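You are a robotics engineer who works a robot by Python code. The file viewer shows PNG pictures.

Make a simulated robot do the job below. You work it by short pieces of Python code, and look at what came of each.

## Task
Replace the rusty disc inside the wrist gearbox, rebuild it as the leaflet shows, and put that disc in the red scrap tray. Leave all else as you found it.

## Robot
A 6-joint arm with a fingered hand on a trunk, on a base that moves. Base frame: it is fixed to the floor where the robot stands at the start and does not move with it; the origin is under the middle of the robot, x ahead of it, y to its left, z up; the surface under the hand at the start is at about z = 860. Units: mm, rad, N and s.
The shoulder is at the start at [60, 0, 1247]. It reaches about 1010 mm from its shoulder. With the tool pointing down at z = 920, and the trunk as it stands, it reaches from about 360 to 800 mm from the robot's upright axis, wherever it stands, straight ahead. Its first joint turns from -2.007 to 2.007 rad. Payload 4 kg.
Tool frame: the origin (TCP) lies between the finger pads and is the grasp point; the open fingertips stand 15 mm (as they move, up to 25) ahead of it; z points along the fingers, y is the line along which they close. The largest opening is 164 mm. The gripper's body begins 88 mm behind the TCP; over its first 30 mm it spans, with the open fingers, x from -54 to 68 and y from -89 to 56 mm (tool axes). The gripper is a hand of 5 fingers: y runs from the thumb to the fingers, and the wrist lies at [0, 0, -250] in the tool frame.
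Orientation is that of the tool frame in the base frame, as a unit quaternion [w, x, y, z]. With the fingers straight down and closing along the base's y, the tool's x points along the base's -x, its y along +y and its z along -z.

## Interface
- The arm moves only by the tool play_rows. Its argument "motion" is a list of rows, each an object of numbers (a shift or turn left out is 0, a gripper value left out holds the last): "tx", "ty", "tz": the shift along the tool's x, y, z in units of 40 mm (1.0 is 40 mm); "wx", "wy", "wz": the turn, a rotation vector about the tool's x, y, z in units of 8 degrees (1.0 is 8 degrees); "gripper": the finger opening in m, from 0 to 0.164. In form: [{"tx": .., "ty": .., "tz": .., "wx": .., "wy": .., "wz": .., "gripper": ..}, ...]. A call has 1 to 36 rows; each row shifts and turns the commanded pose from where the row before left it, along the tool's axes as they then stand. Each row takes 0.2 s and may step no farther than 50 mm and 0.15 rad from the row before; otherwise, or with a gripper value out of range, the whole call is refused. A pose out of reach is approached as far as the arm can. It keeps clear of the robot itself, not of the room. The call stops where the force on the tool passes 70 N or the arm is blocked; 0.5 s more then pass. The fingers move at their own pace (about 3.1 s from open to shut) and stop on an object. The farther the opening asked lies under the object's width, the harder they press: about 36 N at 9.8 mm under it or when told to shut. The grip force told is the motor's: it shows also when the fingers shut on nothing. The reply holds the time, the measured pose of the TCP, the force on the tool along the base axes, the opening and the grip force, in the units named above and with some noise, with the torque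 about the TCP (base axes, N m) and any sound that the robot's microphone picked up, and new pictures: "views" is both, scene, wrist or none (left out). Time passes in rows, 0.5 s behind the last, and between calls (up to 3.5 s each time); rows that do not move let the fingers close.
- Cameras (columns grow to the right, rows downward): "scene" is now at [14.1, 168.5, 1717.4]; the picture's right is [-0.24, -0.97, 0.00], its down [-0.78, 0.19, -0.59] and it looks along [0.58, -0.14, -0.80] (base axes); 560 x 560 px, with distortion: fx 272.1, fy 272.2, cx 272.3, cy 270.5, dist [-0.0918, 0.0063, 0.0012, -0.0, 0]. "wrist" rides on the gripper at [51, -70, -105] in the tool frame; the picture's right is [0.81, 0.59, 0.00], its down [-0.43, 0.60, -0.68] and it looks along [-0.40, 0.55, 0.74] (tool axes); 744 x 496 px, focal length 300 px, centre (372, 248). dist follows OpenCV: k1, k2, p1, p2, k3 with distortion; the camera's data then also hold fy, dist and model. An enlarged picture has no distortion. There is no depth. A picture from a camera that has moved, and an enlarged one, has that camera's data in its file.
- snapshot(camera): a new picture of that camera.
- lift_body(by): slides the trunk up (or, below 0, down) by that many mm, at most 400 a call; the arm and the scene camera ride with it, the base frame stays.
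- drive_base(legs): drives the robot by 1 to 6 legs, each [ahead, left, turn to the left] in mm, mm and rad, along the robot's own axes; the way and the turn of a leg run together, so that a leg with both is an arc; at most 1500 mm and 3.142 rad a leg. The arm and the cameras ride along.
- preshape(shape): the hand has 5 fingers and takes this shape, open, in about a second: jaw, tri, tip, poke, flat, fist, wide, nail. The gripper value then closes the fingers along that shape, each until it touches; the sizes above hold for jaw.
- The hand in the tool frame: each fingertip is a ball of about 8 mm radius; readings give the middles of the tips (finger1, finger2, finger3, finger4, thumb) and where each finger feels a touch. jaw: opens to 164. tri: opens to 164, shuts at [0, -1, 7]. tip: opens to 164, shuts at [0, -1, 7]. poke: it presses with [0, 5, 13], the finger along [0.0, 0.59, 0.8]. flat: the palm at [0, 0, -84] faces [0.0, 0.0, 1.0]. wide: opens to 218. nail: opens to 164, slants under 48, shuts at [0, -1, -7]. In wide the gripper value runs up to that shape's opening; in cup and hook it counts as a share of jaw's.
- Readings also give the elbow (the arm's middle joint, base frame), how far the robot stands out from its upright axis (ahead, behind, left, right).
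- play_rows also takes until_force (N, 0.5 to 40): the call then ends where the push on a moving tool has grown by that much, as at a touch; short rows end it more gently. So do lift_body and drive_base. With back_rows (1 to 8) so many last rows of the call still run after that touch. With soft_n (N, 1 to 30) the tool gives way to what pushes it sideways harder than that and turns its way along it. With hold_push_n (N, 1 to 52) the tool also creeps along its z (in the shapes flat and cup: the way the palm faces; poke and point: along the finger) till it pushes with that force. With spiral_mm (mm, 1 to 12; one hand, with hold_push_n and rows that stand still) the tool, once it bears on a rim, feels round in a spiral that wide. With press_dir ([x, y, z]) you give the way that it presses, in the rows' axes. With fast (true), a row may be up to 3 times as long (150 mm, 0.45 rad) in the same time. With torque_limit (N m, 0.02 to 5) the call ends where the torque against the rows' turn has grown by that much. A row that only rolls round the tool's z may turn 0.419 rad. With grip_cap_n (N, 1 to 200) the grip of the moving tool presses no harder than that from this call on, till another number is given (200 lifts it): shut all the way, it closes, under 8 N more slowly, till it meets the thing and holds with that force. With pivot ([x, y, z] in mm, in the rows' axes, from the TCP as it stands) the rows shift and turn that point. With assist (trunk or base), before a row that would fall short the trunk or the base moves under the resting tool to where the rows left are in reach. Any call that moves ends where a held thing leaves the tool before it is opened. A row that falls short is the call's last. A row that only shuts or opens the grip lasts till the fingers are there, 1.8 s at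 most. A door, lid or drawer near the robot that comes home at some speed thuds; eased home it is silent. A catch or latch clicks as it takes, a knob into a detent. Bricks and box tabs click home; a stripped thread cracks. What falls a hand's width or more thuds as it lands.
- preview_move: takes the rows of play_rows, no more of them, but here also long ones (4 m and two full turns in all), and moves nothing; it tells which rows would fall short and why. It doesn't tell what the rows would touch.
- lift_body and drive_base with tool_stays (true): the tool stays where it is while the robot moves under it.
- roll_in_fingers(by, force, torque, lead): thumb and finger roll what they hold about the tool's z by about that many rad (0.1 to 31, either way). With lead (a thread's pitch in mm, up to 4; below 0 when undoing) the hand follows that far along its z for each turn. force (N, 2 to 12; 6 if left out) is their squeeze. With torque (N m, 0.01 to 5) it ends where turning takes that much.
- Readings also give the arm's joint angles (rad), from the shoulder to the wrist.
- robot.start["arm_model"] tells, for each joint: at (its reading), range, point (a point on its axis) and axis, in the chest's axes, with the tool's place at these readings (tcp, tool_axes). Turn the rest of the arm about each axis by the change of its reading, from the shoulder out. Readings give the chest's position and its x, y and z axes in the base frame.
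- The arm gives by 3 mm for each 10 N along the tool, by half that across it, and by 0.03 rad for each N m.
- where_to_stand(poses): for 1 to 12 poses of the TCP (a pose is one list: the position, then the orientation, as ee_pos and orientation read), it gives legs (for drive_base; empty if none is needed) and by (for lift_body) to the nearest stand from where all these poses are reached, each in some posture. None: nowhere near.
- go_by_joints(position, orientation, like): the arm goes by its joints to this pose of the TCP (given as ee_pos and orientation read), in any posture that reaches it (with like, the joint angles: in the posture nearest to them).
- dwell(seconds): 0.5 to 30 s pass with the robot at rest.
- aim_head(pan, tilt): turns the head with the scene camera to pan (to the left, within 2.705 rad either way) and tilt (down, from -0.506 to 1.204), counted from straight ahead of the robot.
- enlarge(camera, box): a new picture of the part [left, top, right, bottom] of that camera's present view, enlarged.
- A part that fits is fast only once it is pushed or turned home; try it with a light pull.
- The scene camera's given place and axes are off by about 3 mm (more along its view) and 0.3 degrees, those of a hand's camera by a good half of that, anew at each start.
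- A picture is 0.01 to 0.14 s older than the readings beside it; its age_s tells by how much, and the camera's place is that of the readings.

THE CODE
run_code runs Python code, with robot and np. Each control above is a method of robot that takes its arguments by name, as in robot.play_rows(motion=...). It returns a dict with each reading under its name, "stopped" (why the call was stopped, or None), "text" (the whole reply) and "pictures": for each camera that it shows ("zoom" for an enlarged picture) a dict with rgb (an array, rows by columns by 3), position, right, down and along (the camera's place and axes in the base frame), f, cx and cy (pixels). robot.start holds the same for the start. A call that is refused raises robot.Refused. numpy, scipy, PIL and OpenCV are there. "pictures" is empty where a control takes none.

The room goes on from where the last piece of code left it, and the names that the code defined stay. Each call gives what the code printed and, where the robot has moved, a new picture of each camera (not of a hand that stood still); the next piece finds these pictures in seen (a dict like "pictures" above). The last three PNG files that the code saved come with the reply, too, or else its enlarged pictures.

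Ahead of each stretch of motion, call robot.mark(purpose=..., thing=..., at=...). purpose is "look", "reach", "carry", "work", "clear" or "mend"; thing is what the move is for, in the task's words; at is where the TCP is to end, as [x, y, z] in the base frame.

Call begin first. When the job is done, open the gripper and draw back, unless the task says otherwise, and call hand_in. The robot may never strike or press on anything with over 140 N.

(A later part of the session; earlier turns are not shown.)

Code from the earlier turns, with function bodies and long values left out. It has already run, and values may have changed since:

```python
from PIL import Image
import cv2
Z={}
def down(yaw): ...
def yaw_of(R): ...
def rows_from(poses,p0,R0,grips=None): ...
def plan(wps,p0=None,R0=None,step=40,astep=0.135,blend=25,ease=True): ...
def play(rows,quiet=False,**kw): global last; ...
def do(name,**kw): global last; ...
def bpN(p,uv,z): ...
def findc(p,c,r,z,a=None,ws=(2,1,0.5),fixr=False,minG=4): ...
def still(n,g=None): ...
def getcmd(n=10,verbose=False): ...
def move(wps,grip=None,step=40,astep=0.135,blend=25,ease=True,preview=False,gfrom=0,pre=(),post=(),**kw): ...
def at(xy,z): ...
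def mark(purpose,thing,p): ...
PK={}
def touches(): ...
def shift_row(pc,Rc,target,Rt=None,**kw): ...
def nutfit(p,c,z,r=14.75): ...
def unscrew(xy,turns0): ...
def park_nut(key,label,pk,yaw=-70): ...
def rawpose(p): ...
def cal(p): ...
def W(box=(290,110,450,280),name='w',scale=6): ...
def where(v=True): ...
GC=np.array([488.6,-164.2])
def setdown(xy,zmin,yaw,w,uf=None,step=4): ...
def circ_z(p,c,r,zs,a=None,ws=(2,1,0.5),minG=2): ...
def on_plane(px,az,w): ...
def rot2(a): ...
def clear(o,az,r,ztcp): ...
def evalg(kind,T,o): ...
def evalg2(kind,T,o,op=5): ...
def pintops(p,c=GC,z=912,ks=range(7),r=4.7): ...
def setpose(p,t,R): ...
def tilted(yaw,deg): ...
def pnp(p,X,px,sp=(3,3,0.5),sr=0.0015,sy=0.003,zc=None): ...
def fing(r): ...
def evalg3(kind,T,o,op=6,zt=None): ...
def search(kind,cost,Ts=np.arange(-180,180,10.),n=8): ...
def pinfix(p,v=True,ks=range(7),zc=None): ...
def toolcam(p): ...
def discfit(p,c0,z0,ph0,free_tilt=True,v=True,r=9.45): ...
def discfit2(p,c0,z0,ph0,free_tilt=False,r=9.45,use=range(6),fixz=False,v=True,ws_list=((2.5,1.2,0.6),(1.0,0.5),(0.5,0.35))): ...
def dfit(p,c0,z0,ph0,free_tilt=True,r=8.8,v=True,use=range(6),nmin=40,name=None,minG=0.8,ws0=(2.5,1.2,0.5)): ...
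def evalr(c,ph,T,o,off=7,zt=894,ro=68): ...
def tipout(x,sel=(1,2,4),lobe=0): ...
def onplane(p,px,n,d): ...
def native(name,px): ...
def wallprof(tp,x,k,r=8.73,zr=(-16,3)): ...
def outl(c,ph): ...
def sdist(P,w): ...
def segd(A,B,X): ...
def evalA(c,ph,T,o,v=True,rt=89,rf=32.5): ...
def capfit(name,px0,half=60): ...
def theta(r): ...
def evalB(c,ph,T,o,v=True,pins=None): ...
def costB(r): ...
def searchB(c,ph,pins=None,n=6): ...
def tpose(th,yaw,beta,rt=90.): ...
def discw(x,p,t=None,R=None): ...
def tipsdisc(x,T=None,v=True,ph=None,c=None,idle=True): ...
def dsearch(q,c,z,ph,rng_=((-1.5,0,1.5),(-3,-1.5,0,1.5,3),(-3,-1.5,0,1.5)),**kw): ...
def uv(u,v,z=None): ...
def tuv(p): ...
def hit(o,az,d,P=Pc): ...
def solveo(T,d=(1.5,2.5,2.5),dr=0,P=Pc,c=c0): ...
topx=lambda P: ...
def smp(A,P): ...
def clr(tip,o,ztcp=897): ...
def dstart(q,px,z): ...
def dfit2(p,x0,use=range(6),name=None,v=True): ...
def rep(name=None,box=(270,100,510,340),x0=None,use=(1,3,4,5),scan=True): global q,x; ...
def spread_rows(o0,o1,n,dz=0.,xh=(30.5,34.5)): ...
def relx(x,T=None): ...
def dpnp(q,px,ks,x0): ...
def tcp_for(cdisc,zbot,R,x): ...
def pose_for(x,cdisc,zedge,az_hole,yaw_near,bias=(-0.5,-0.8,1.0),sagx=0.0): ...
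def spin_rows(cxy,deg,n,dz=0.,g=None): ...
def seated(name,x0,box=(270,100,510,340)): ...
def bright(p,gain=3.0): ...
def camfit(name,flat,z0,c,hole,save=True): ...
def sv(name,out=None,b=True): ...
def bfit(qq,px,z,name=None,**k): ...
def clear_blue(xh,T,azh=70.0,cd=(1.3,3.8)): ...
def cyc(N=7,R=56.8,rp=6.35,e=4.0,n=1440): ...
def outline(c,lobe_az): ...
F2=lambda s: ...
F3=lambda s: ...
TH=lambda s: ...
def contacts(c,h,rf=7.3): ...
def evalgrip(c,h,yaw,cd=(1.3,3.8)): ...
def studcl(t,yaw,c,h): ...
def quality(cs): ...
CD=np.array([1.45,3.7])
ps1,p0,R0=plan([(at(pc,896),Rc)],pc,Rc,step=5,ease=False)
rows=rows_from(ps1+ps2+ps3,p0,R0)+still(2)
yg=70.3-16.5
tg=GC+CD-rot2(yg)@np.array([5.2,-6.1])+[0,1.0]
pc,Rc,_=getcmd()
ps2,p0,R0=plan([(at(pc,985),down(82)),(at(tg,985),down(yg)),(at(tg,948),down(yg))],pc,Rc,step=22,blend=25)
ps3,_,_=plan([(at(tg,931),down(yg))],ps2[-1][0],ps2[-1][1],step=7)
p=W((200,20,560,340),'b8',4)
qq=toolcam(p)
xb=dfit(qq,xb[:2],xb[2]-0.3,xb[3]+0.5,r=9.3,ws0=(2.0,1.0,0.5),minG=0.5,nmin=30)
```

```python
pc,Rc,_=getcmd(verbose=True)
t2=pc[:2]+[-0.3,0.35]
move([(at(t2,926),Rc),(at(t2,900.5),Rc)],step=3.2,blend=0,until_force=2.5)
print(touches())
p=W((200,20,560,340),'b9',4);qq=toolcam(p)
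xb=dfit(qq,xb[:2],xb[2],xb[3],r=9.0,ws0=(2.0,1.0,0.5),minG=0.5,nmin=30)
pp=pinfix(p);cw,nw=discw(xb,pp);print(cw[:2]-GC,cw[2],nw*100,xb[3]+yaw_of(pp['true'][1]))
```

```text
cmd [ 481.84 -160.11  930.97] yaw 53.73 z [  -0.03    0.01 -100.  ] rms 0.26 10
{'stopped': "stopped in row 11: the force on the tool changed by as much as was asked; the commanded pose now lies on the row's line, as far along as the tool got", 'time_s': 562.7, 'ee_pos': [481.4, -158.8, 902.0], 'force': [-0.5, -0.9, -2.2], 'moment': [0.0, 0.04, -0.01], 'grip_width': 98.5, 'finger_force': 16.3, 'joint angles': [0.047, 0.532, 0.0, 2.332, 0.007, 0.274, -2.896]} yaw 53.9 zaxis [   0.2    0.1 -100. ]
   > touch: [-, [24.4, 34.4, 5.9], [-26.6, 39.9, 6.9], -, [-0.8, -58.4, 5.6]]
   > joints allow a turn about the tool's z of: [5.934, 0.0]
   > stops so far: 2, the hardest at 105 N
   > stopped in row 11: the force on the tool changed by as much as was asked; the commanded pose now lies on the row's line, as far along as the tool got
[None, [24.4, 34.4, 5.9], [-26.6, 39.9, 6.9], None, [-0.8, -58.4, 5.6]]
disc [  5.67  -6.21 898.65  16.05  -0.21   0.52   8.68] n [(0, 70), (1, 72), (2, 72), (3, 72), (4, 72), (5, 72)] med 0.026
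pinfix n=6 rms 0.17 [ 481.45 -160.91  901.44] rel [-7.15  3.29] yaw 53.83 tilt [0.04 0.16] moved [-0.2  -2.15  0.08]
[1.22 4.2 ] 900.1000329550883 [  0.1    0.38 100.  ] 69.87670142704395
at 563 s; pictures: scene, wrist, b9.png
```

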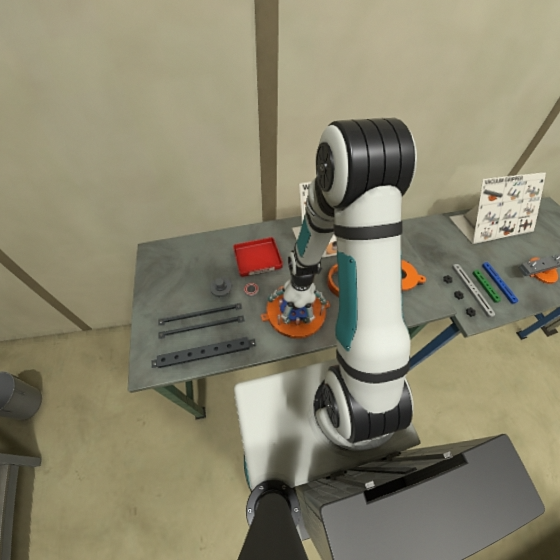

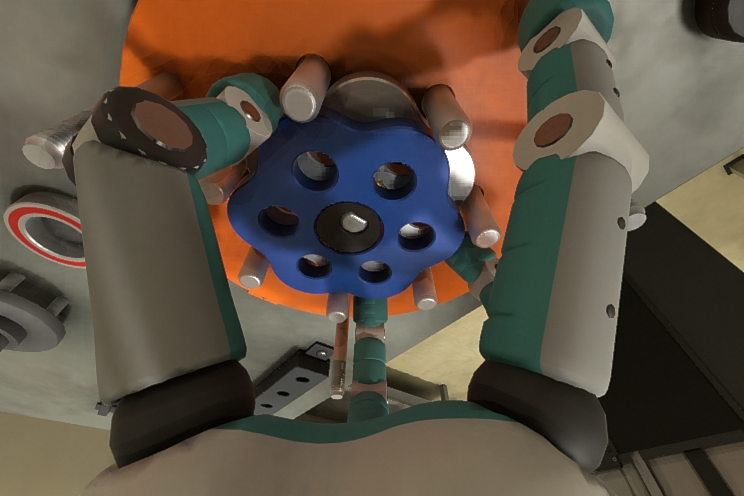

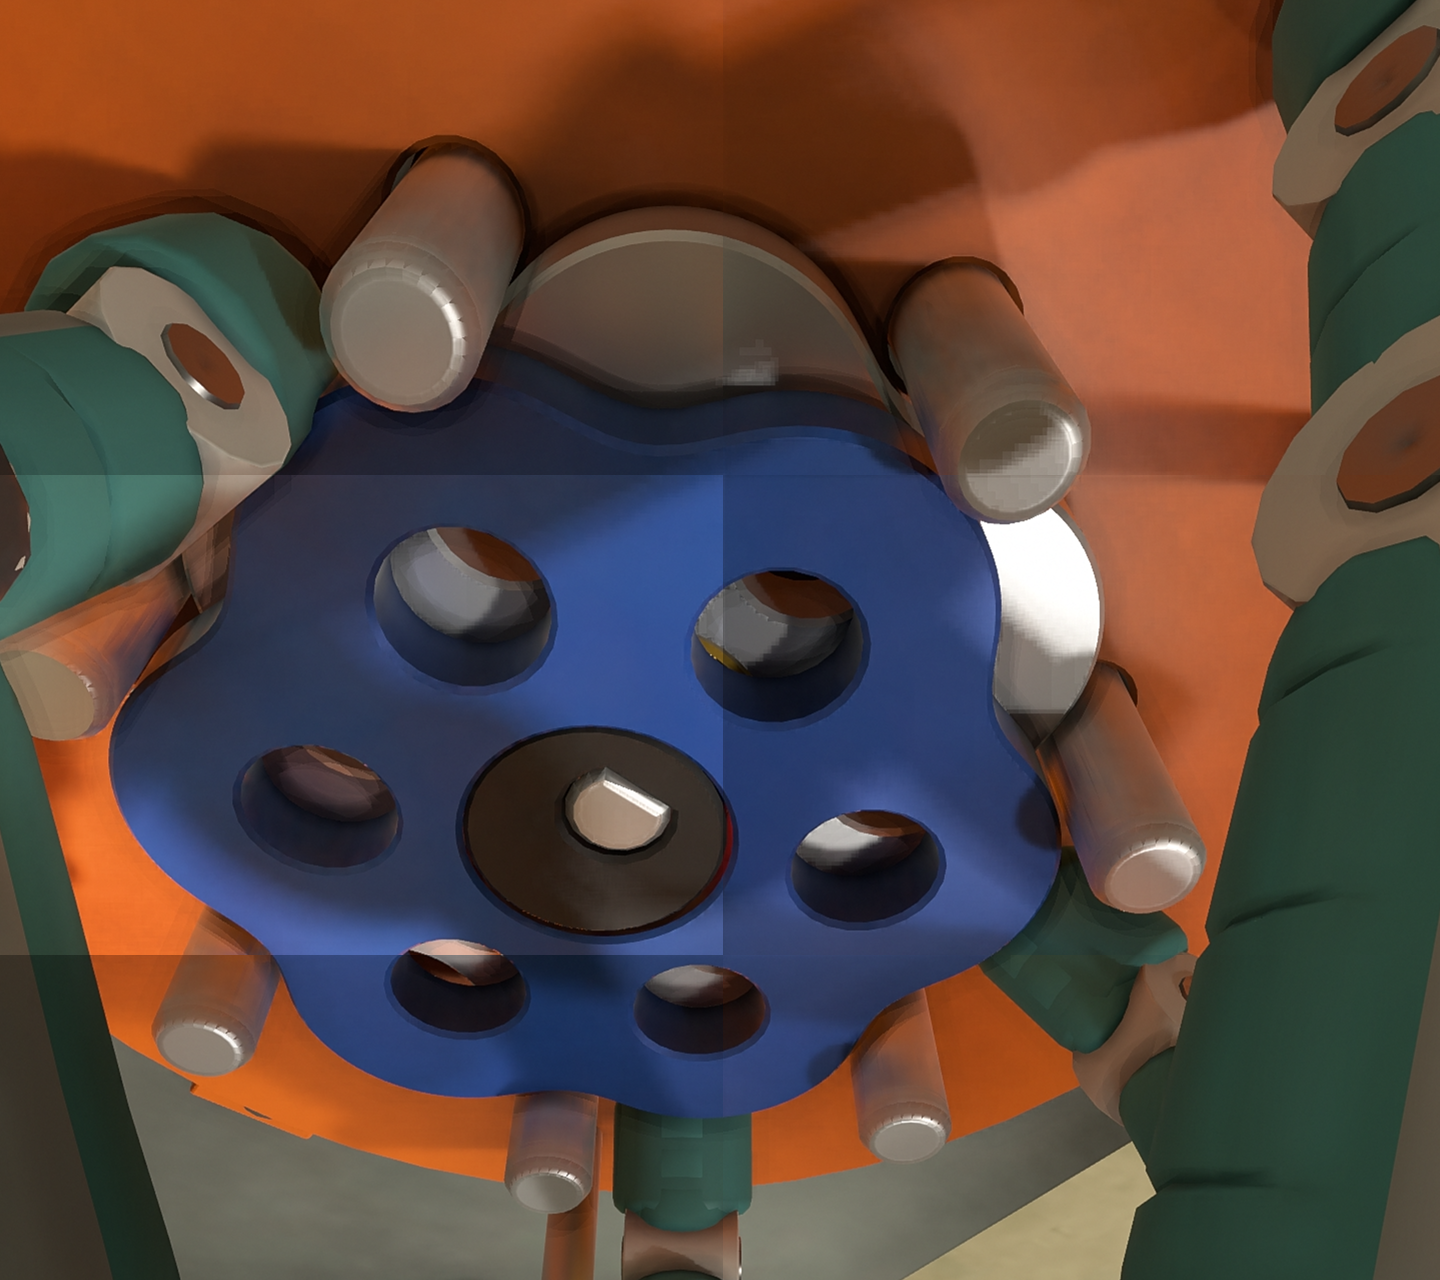

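```python
pc,Rc,_=getcmd()
mark('clear','blue disc',at(pc,985))
play([{'tz':0.4/40},{'gripper':0.125},{},{}])
print(touches())
move([(at(pc,925),Rc),(at(pc,985),Rc)],step=22,blend=0)
p=W((220,0,520,270),'b10',5);pp=pinfix(p)
xw=dfit(pp,GC+[1.3,4.0],900.3,69.9,r=9.0,ws0=(1.5,1.0,0.5),minG=0.5,nmin=30,name='b10o');print(xw[:2]-GC)
```

```text
{'stopped': None, 'time_s': 564.8, 'ee_pos': [481.2, -159.4, 900.5], 'force': [-0.1, 0.0, -0.1], 'moment': [0.02, -0.01, 0.0], 'grip_width': 125.0, 'finger_force': 0.0, 'joint angles': [0.044, 0.536, 0.0, 2.328, 0.003, 0.276, -2.889]} yaw 53.9 zaxis [   0.    0. -100.]
   > mean force: [0.2, -0.07, -0.09]
   > joints allow a turn about the tool's z of: [5.934, 0.0]
   > stops so far: 2, the hardest at 105 N
[None, None, None, None, None]
{'stopped': None, 'time_s': 566.3, 'ee_pos': [481.0, -161.3, 985.4], 'force': [-1.0, 0.0, 0.5], 'moment': [-0.02, -0.01, 0.04], 'grip_width': 125.0, 'finger_force': 0.1, 'joint angles': [0.047, 0.286, 0.0, 2.365, 0.002, 0.489, -2.89]} yaw 53.9 zaxis [   0.2    0.1 -100. ]
   > joints allow a turn about the tool's z of: [5.934, 0.0]
   > stops so far: 2, the hardest at 105 N
pinfix n=7 rms 0.16 [ 481.67 -160.89  985.43] rel [-6.93  3.31] yaw 53.63 tilt [0.13 0.02] moved [ 0.43 -1.84 -0.39]
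disc [ 489.59 -160.35  899.64   71.32    0.4    -0.39    9.35] n [(0, 70), (1, 69), (2, 66), (3, 70), (4, 64), (5, 68)] med 0.036
[0.99 3.85]
at 566 s; pictures: scene, wrist, b10.png, b10o.png
```

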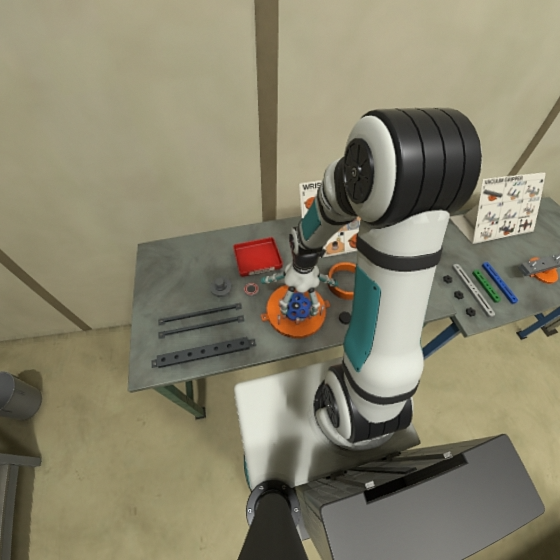

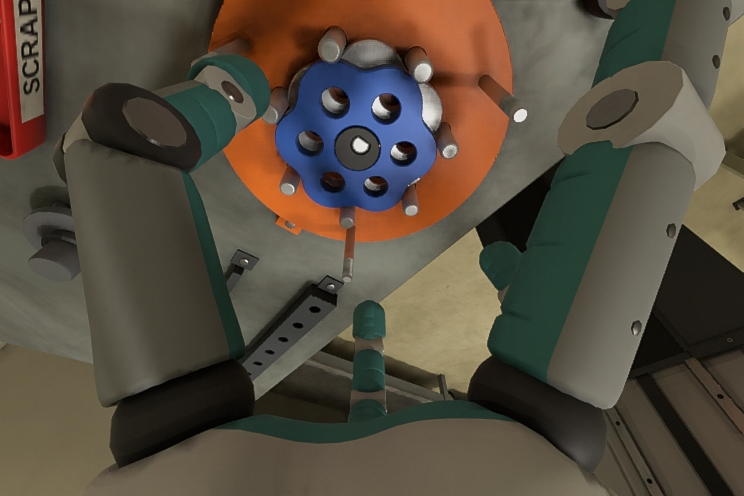

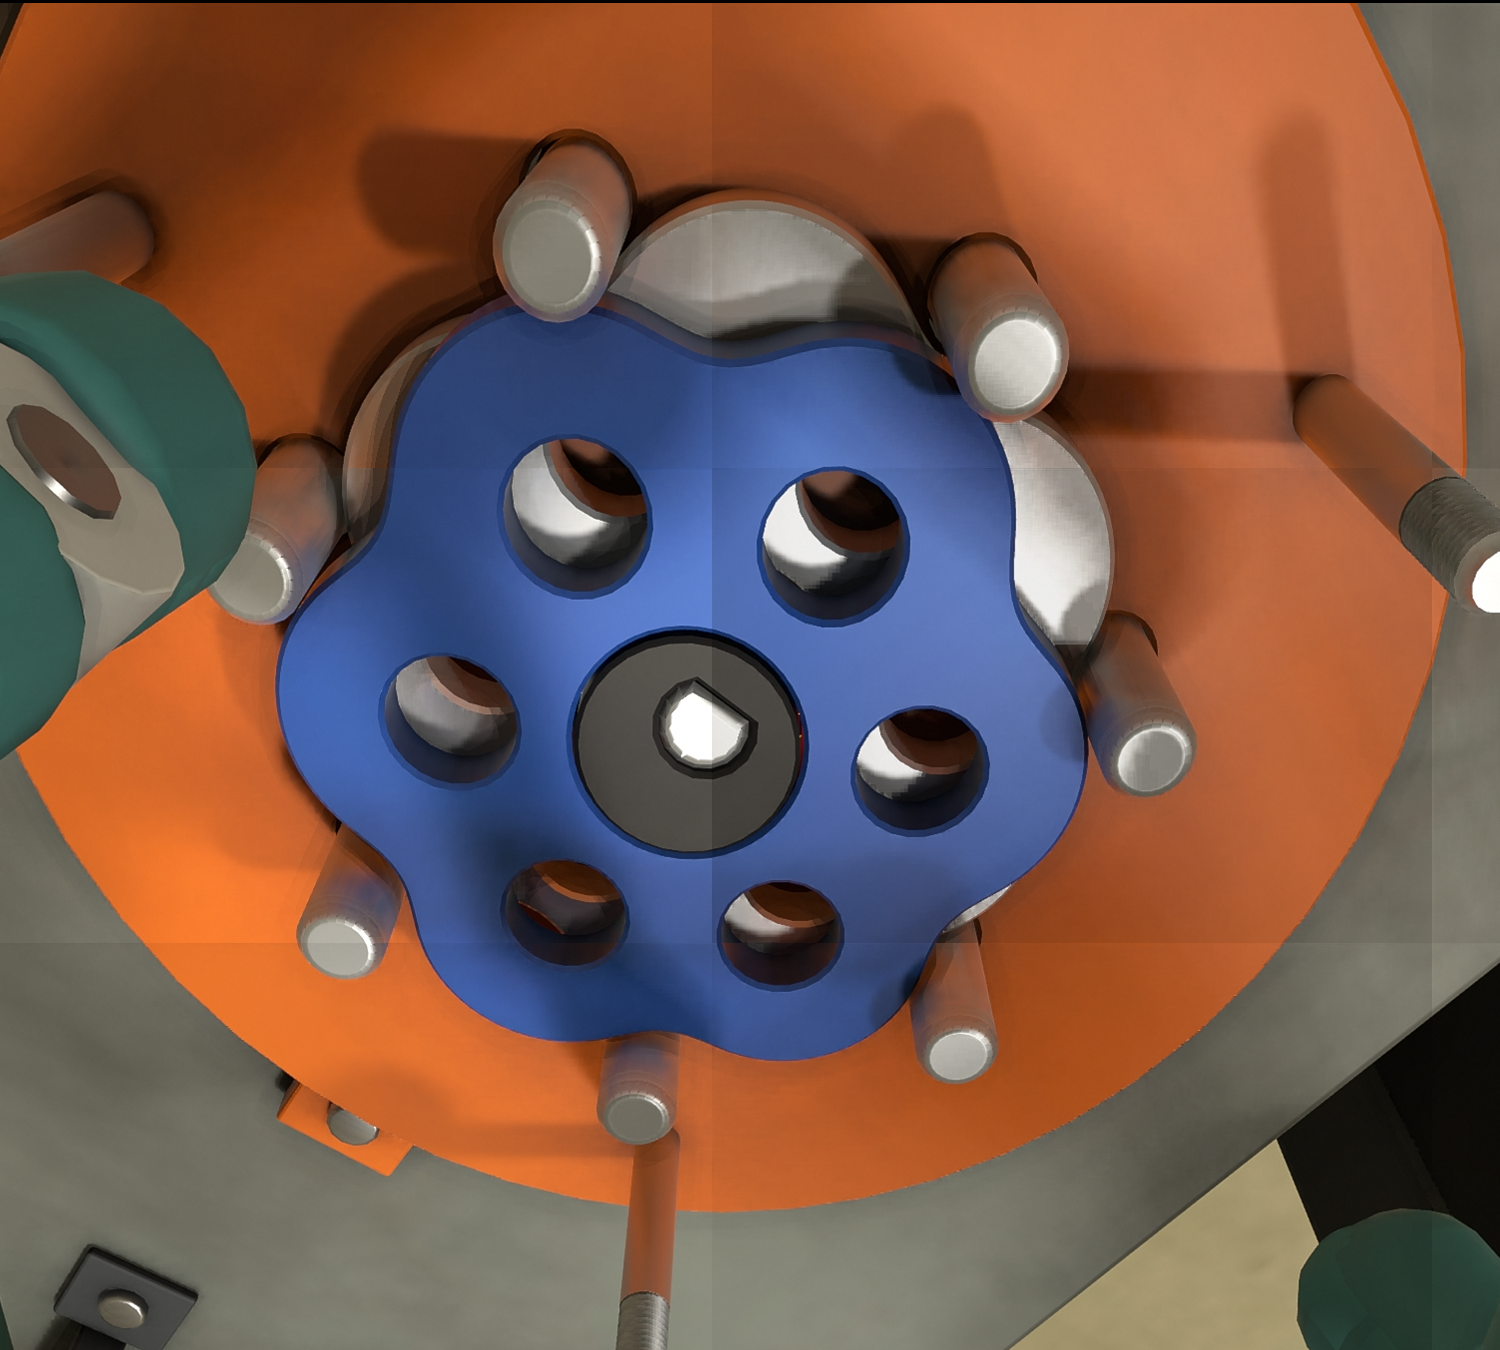

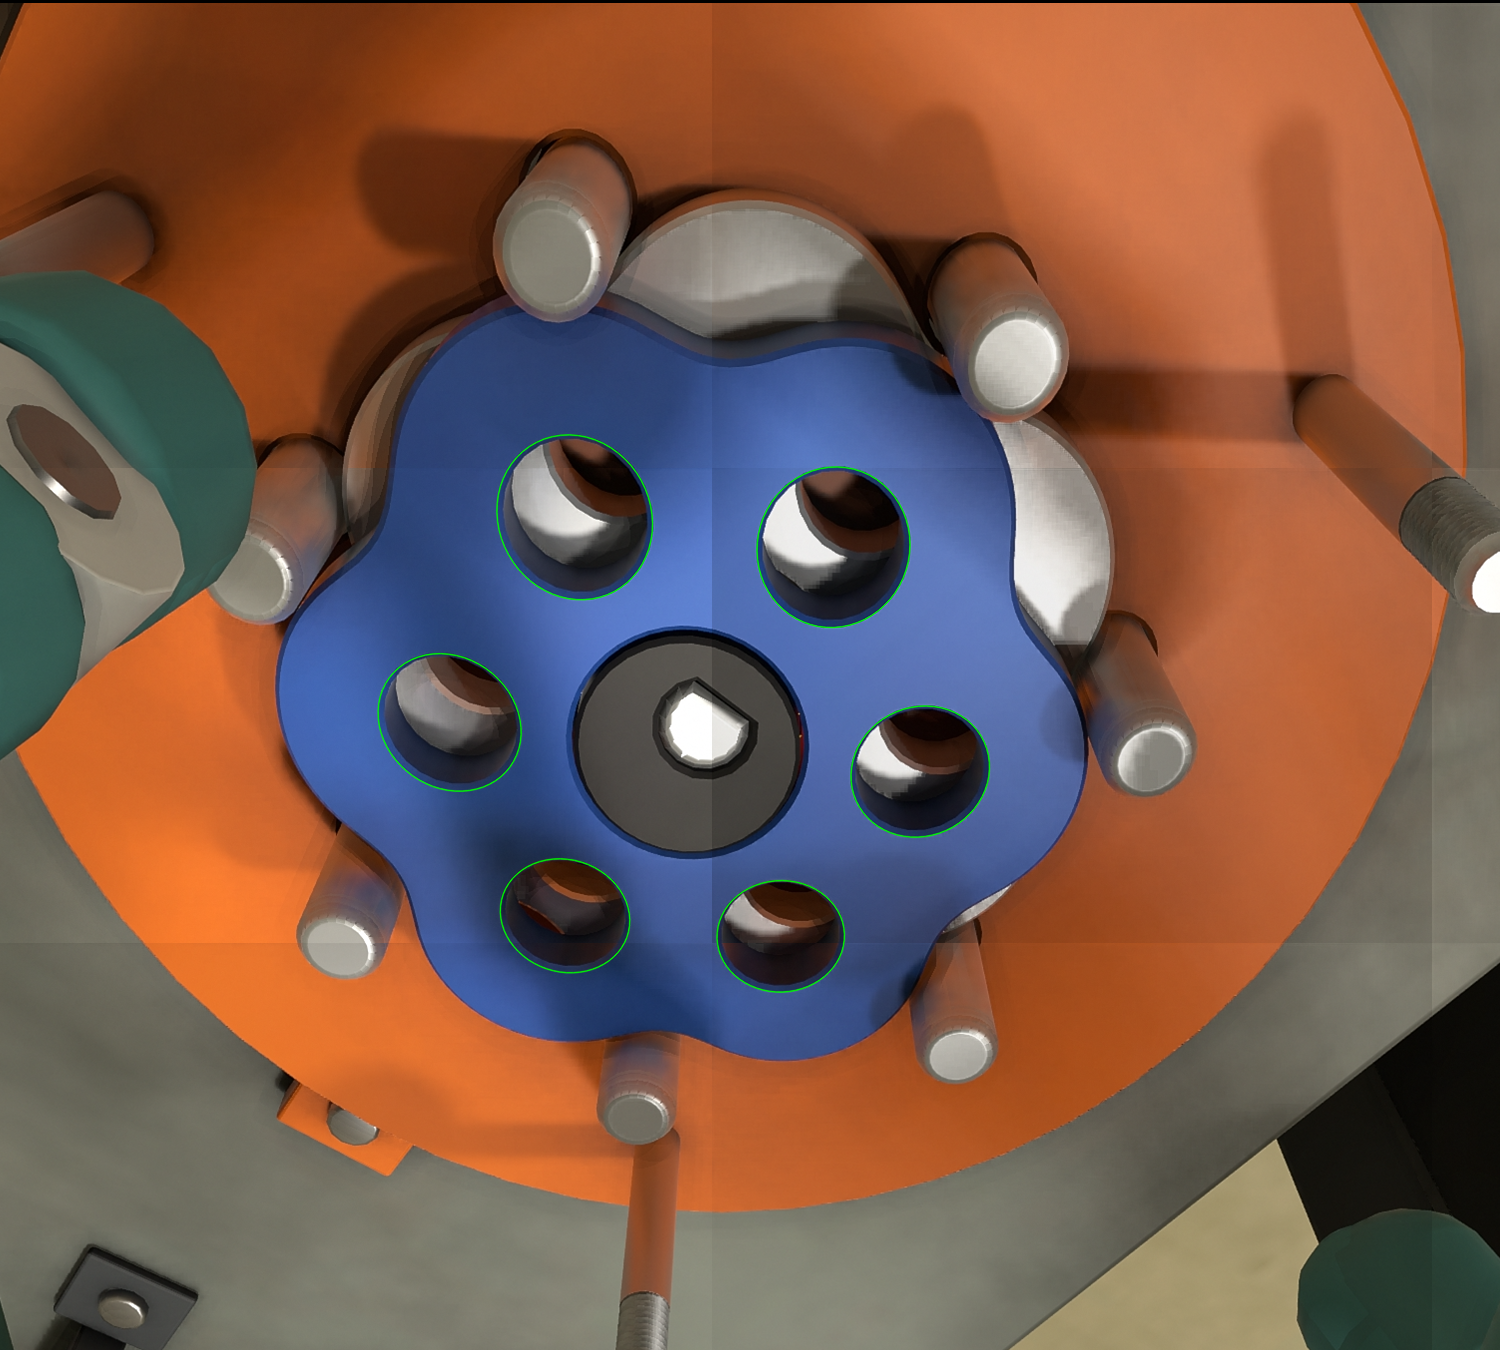

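```python
for n in ['o0','o1','o2','o3','o4','o5','o6','o7']:
    p=Z[n];print(n,p['true'][0],p['true'][0][:2]-GC,round(yaw_of(p['true'][1]),2),p['rgb'].shape,p.get('t'),p['f'],p['cx'],p['cy'])
po,yo=PK['output']
mark('reach','output flange',po)
do('preshape',shape='jaw')
move([(at((GC+po[:2])/2,995),down(-28)),(at(po,985),down(-105)),(at(po,945),down(yo))],grip=50,step=35,astep=0.148,blend=30,preview=True)
sv('o5',b=False);sv('o6',b=False);sv('o7',b=False)
```

```text
o0 [ 488.94 -165.13  975.19] [ 0.34 -0.93] -109.59 (1250, 1350, 3) 275.4 1498.0 687.0 1142.0
o1 [ 487.93 -164.18  927.24] [-0.67  0.02] -109.53 (1000, 1080, 3) 278.5 1198.4 549.5 753.5
o2 [ 489.41 -164.71  933.51] [ 0.81 -0.51] -109.54 (1000, 1080, 3) 279.8 1198.4 549.5 753.5
o3 [ 486.53 -162.09  935.49] [-2.07  2.11] -109.41 (1000, 1080, 3) 290.7 1198.4 549.5 753.5
o4 [ 488.01 -163.24  942.9 ] [-0.59  0.96] -109.57 (1000, 1080, 3) 292.0 1198.4 549.5 753.5
o5 [ 488.27 -164.79  961.34] [-0.33 -0.59] -109.55 (1000, 1080, 3) 293.0 1198.4 549.5 833.5
o6 [709.39  19.   912.21] [220.79 183.2 ] -109.53 (1000, 1080, 3) 298.5 1198.4 549.5 753.5
o7 [709.08  19.32 912.36] [220.48 183.52] -109.53 (1000, 1080, 3) 300.5 1198.4 549.5 753.5
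{'stopped': None, 'time_s': 567.2, 'ee_pos': [481.6, -160.0, 984.5], 'force': [0.7, 0.6, -0.1], 'moment': [0.03, -0.02, 0.0], 'grip_width': 161.6, 'finger_force': 0.0, 'joint angles': [0.047, 0.288, 0.0, 2.365, 0.002, 0.487, -2.89]} yaw 53.9 zaxis [   0.    0. -100.]
   > stops so far: 2, the hardest at 105 N
21 every row is in reach
fingertips at the last pose, as now bent (base frame): [[712.0, 108.0, 939.0], [796.0, 42.0, 938.0], [761.0, -58.0, 938.0], [654.0, -56.0, 939.0], [626.0, 46.0, 938.0]]
at 567 s; pictures: scene, wrist, o5_v.png, o6_v.png, o7_v.png
```

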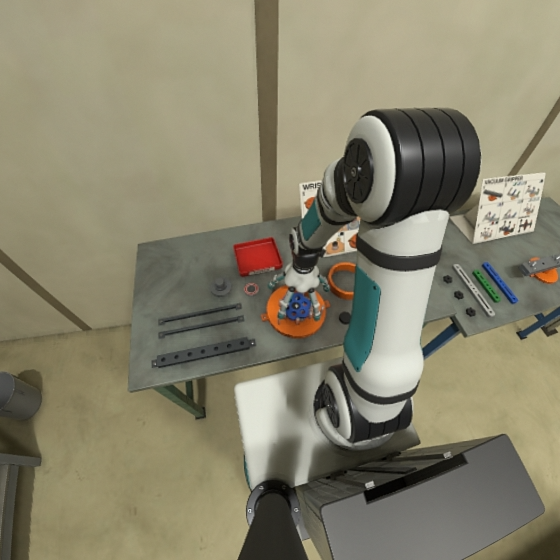

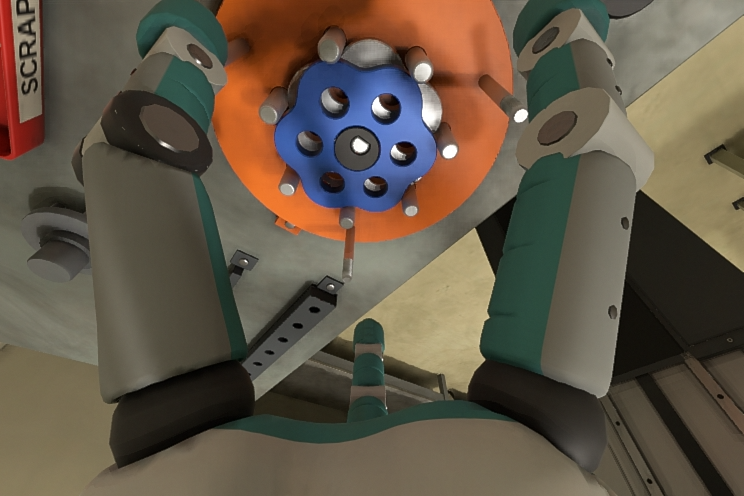

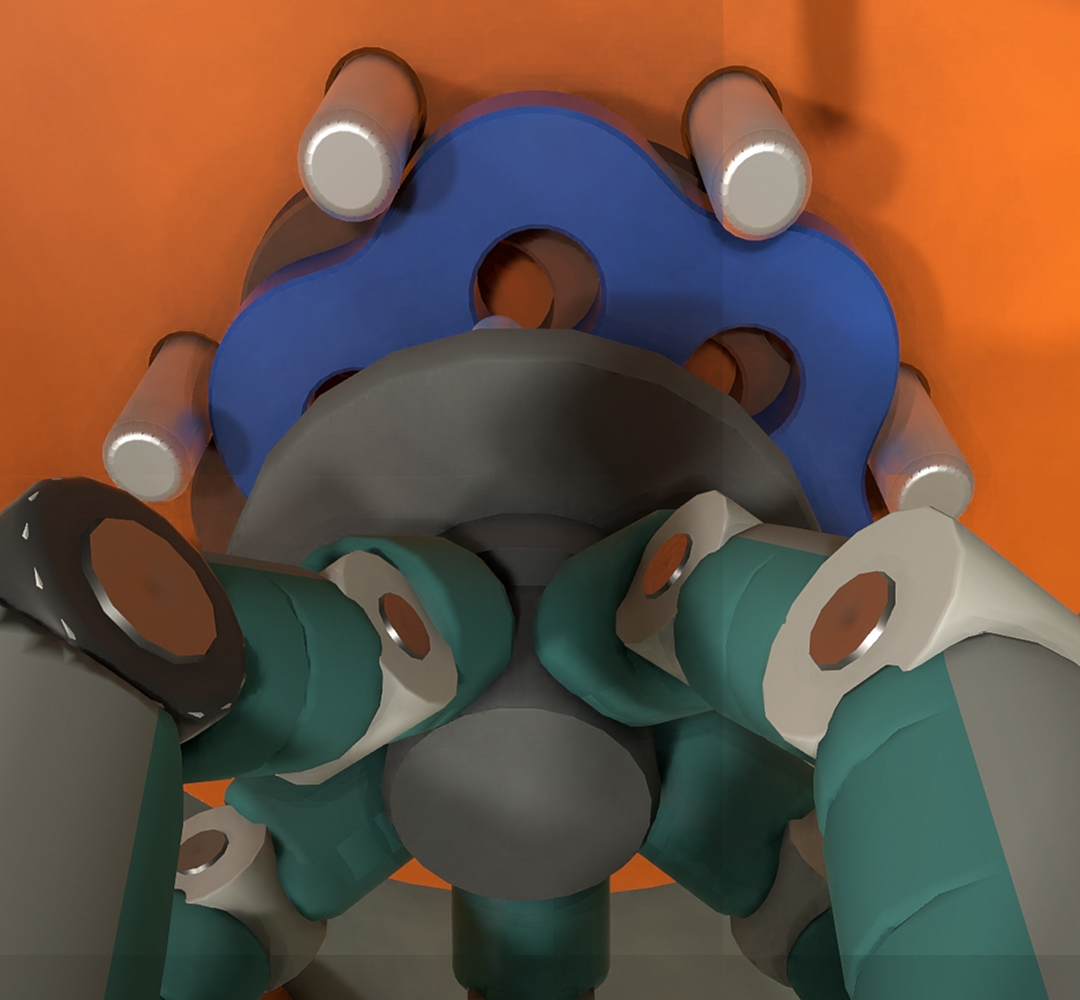

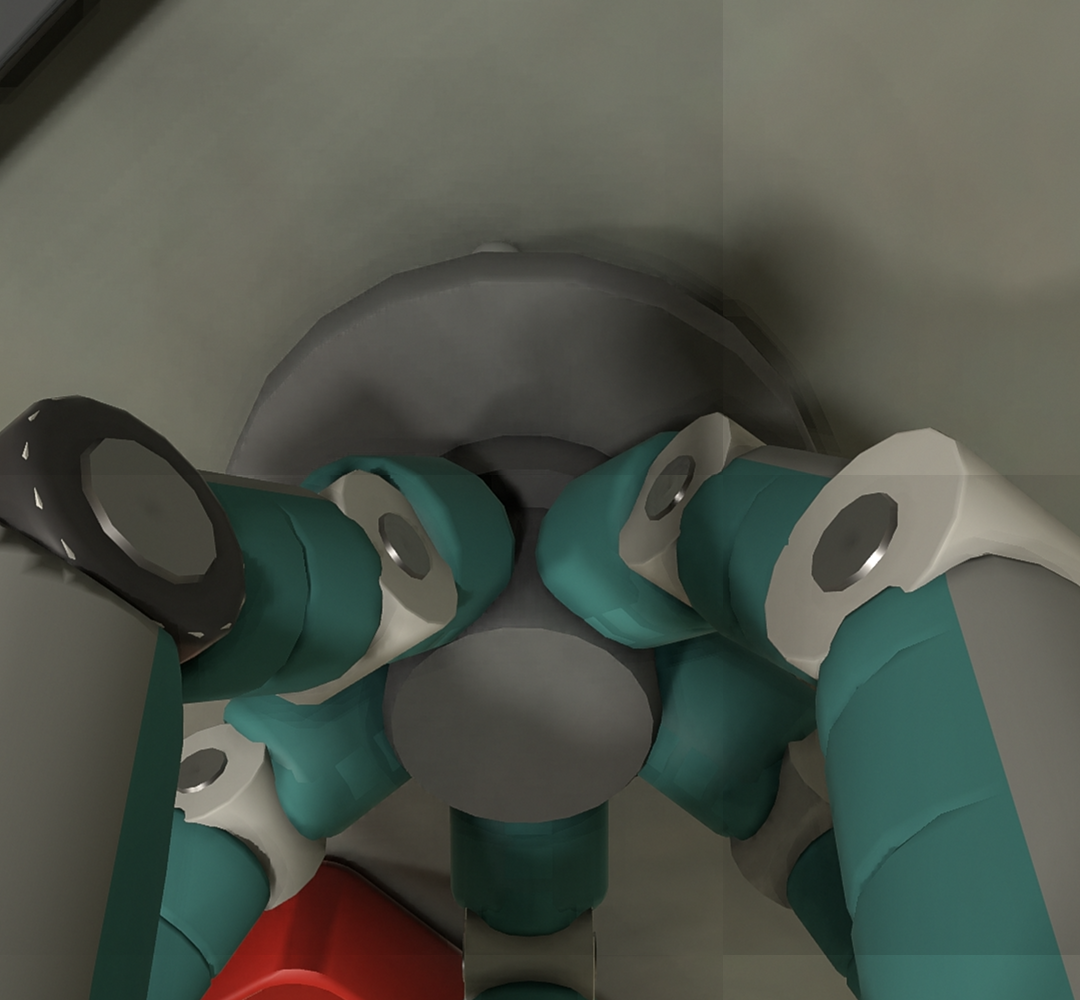

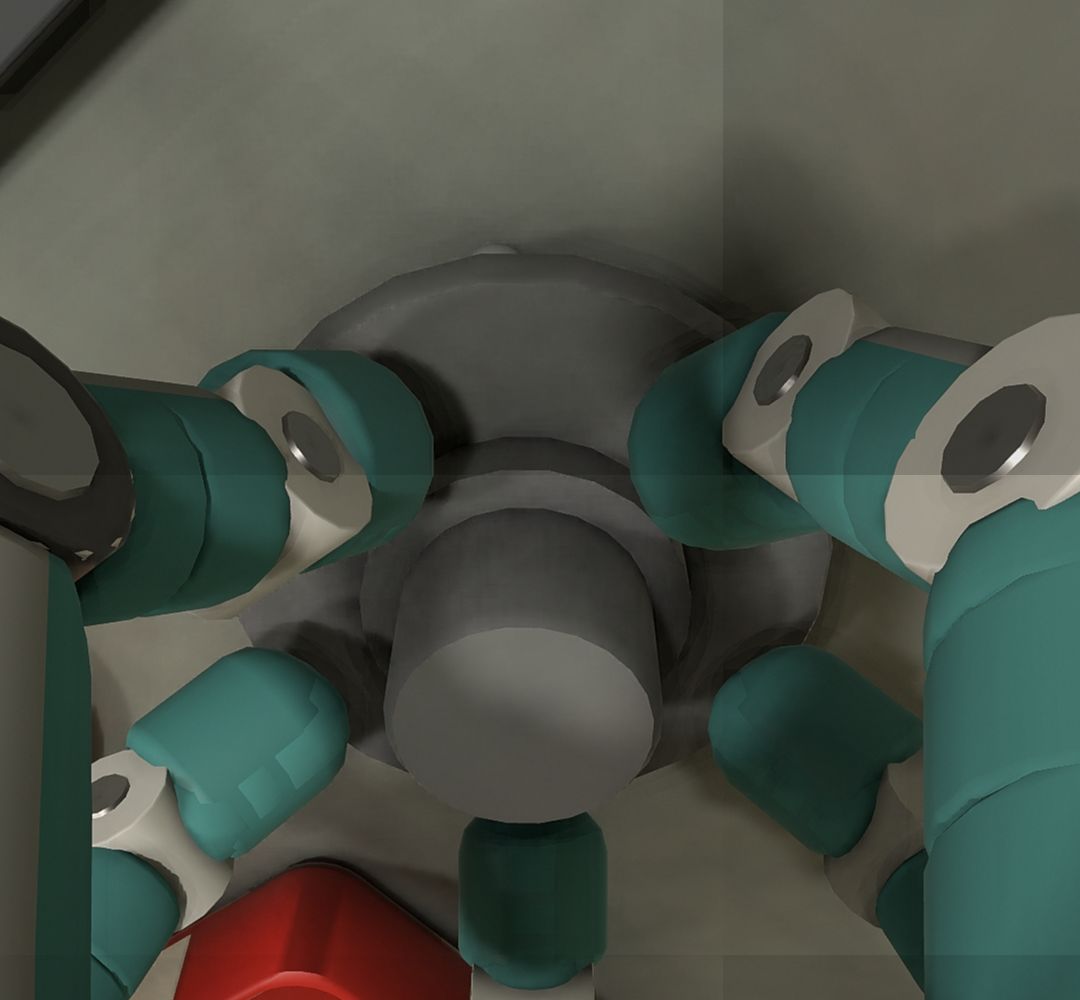

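```python
move([(at((GC+po[:2])/2,995),down(-28)),(at(po,980),down(-105)),(at(po,940),down(yo))],grip=48,step=35,astep=0.148,blend=30)
p=W((235,60,505,310),'o8',4);print(p['true'][0],yaw_of(p['true'][1]))
```

```text
{'stopped': None, 'time_s': 571.9, 'ee_pos': [710.2, 17.7, 940.6], 'force': [1.0, -0.2, 0.1], 'moment': [-0.04, 0.0, -0.03], 'grip_width': 47.0, 'finger_force': 0.1, 'joint angles': [-0.408, 0.768, 0.0, 1.667, 0.007, 0.705, 0.407]} yaw -109.2 zaxis [  -0.4    0.2 -100. ]
   > joints allow a turn about the tool's z of: [2.618, -3.316]
   > stops so far: 2, the hardest at 105 N
[709.27  19.14 939.81] -109.21986547107241
at 572 s; pictures: scene, wrist, o8.png
```

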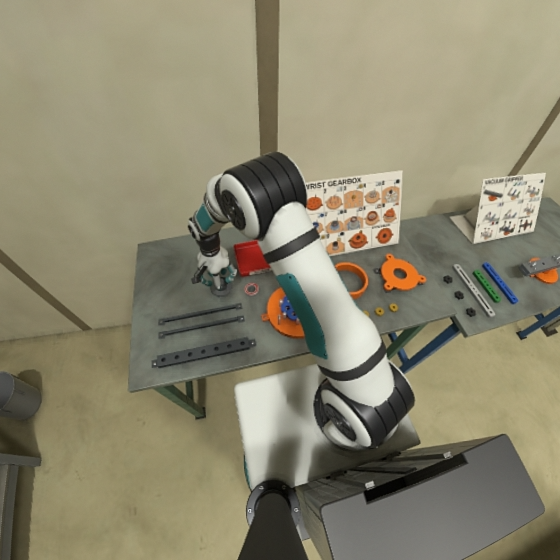

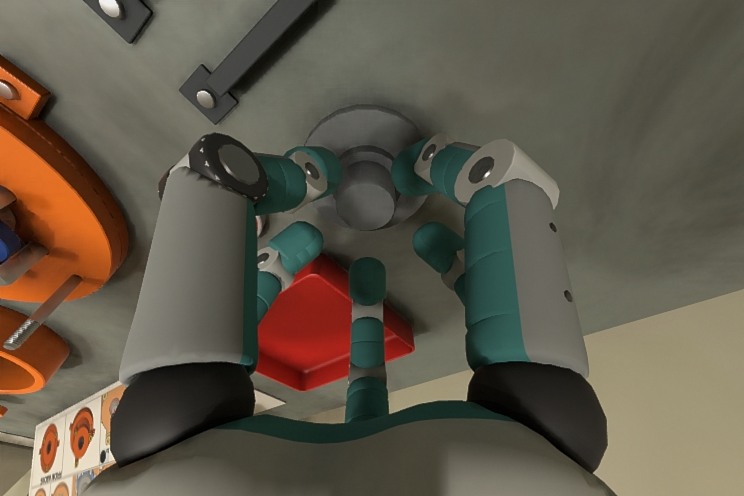

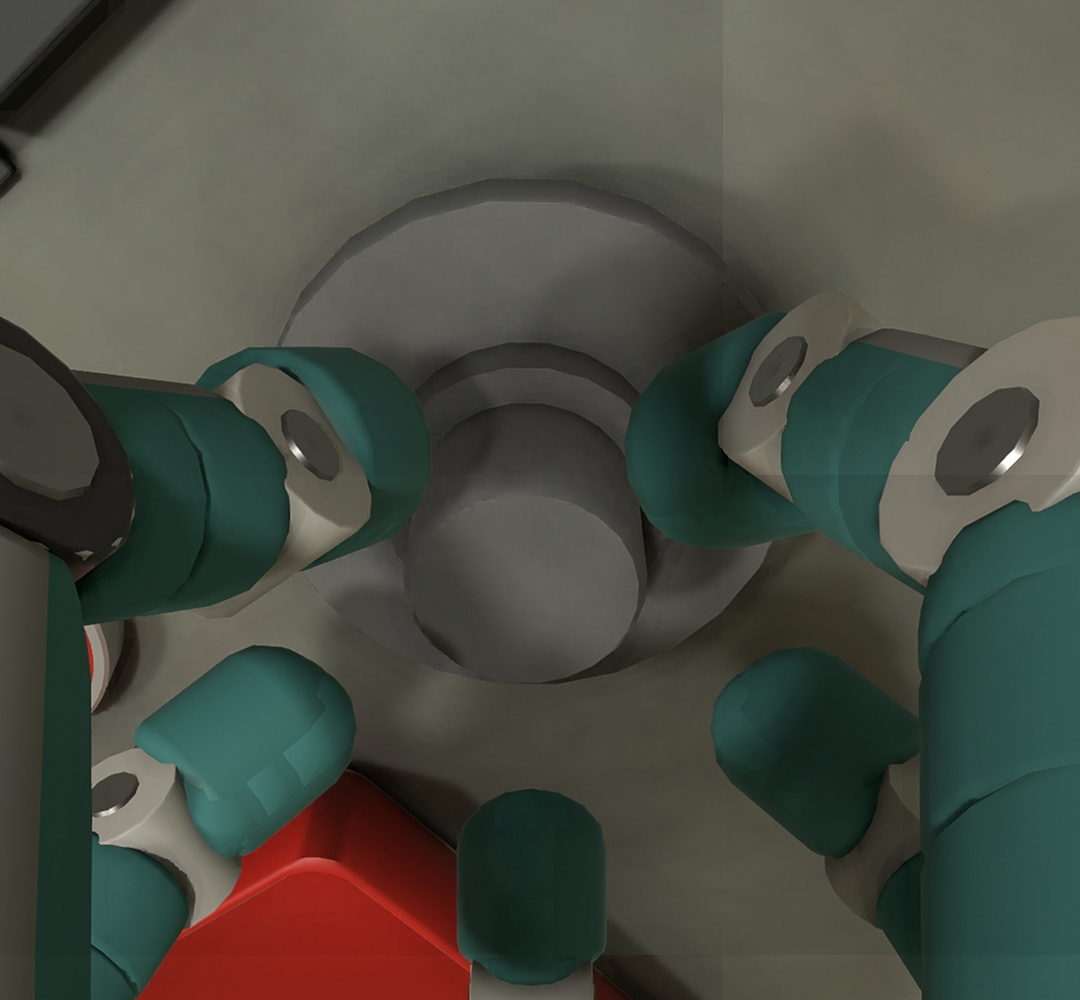

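```python
def hubfit(name,cpx,z):
    qq=bright(toolcam(Z[name]));cc=bpN(qq,np.array(cpx,float),z)
    xo,uvo,qo=findc(qq,cc,16.4,z,a=np.arange(0,360,3.),ws=(1.5,0.8,0.5),minG=0.5)
    return xo,qo
for n,cpx,z in [('o8',(522,592),900+917.7-939.8),('o7',(522,728),900+917.7-912.3),('o6',(522,728),900+917.7-912.3),('o5',(520,806),900+917.7-912.3)]:
    print(n,z,hubfit(n,cpx,z))
for n,px in [('o7',(496,245)),('o6',(496,243)),('o5',(497,316))]:
    qq=toolcam(Z[n]);P=bpN(qq,np.array(px,float),847.7+0.7);d=P[:2]-qq['position'][:2];d/=np.linalg.norm(d);print(n,P,P[:2]+d*3.9)
im=np.hstack([cv2.resize(bright(Z[n])['rgb'][y0:y0+70,440:560],None,fx=5,fy=5,interpolation=cv2.INTER_CUBIC) for n,y0 in (('o5',290),('o7',218))]);Image.fromarray(im).save('t1.png')
```

```text
o8 877.9000000000001 (array([ 1.78, -0.12, 15.28]), (85, 91, 0.154))
o7 905.4000000000001 (array([ 0.38, -0.64, 15.36]), (92, 105, 0.171))
o6 905.4000000000001 (array([ 0.21, -1.01, 15.61]), (89, 103, 0.184))
o5 905.4000000000001 (array([ 0.17, -1.21, 15.49]), (90, 100, 0.175))
o7 [-15.58 -29.12 848.4 ] [-12.92 -26.27]
o6 [-15.73 -29.32 848.4 ] [-13.07 -26.47]
o5 [-16.37 -29.94 848.4 ] [-13.72 -27.08]
at 572 s; pictures: t1.png
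```

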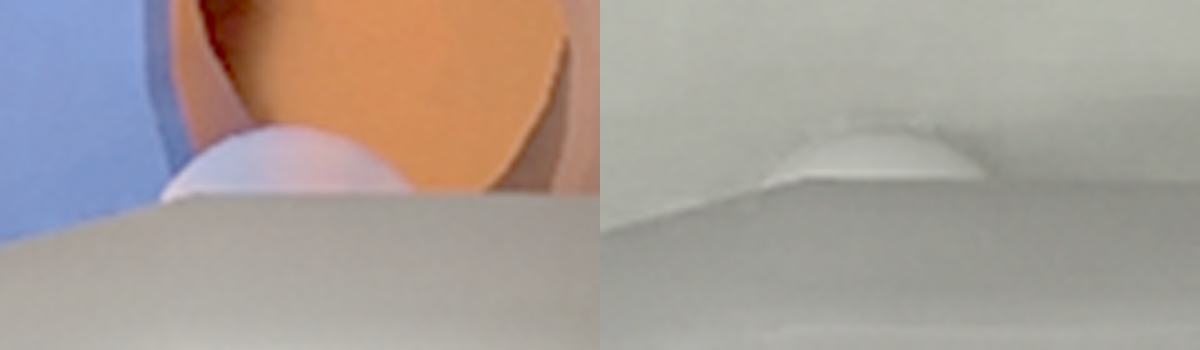

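```python
tg=po[:2]+np.array([-0.2,-0.5])
move([(at(tg,911.3),down(yo))],step=9,until_force=4)
play([{'gripper':0.0}]+still(3),grip_cap_n=16)
print(touches())
p=W((235,60,505,310),'o9',4);print(hubfit('o9',(522,728),905.4))
```

```text
{'stopped': None, 'time_s': 573.5, 'ee_pos': [709.2, 16.2, 910.6], 'force': [0.4, -0.1, 0.0], 'moment': [0.0, 0.02, 0.0], 'grip_width': 47.0, 'finger_force': 0.0, 'joint angles': [-0.403, 0.826, 0.0, 1.656, 0.007, 0.658, 0.4]} yaw -109.1 zaxis [   0.     0.3 -100. ]
   > joints allow a turn about the tool's z of: [2.618, -3.316]
   > stops so far: 2, the hardest at 105 N
{'stopped': None, 'time_s': 576.0, 'ee_pos': [709.1, 16.0, 910.2], 'force': [0.6, -1.6, 0.2], 'moment': [-0.03, -0.07, 0.04], 'grip_width': 26.6, 'finger_force': 15.9, 'joint angles': [-0.405, 0.826, 0.0, 1.658, 0.005, 0.656, 0.401]} yaw -109.1 zaxis [  -0.1    0.2 -100. ]
   > mean force: [0.48, -0.06, 0.0]
   > touch: [[15.7, -5.0, 5.9], [9.8, 14.3, 6.8], [-9.1, 12.9, 5.8], [-13.1, -4.9, 6.2], [0.2, -15.3, 5.8]]
   > joints allow a turn about the tool's z of: [2.618, -3.316]
   > stops so far: 2, the hardest at 105 N
[[15.7, -5.0, 5.9], [9.8, 14.3, 6.8], [-9.1, 12.9, 5.8], [-13.1, -4.9, 6.2], [0.2, -15.3, 5.8]]
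(array([ 0.37,  0.19, 16.4 ]), (69, 83, 0.171))
at 576 s; pictures: scene, wrist, o9.png
```

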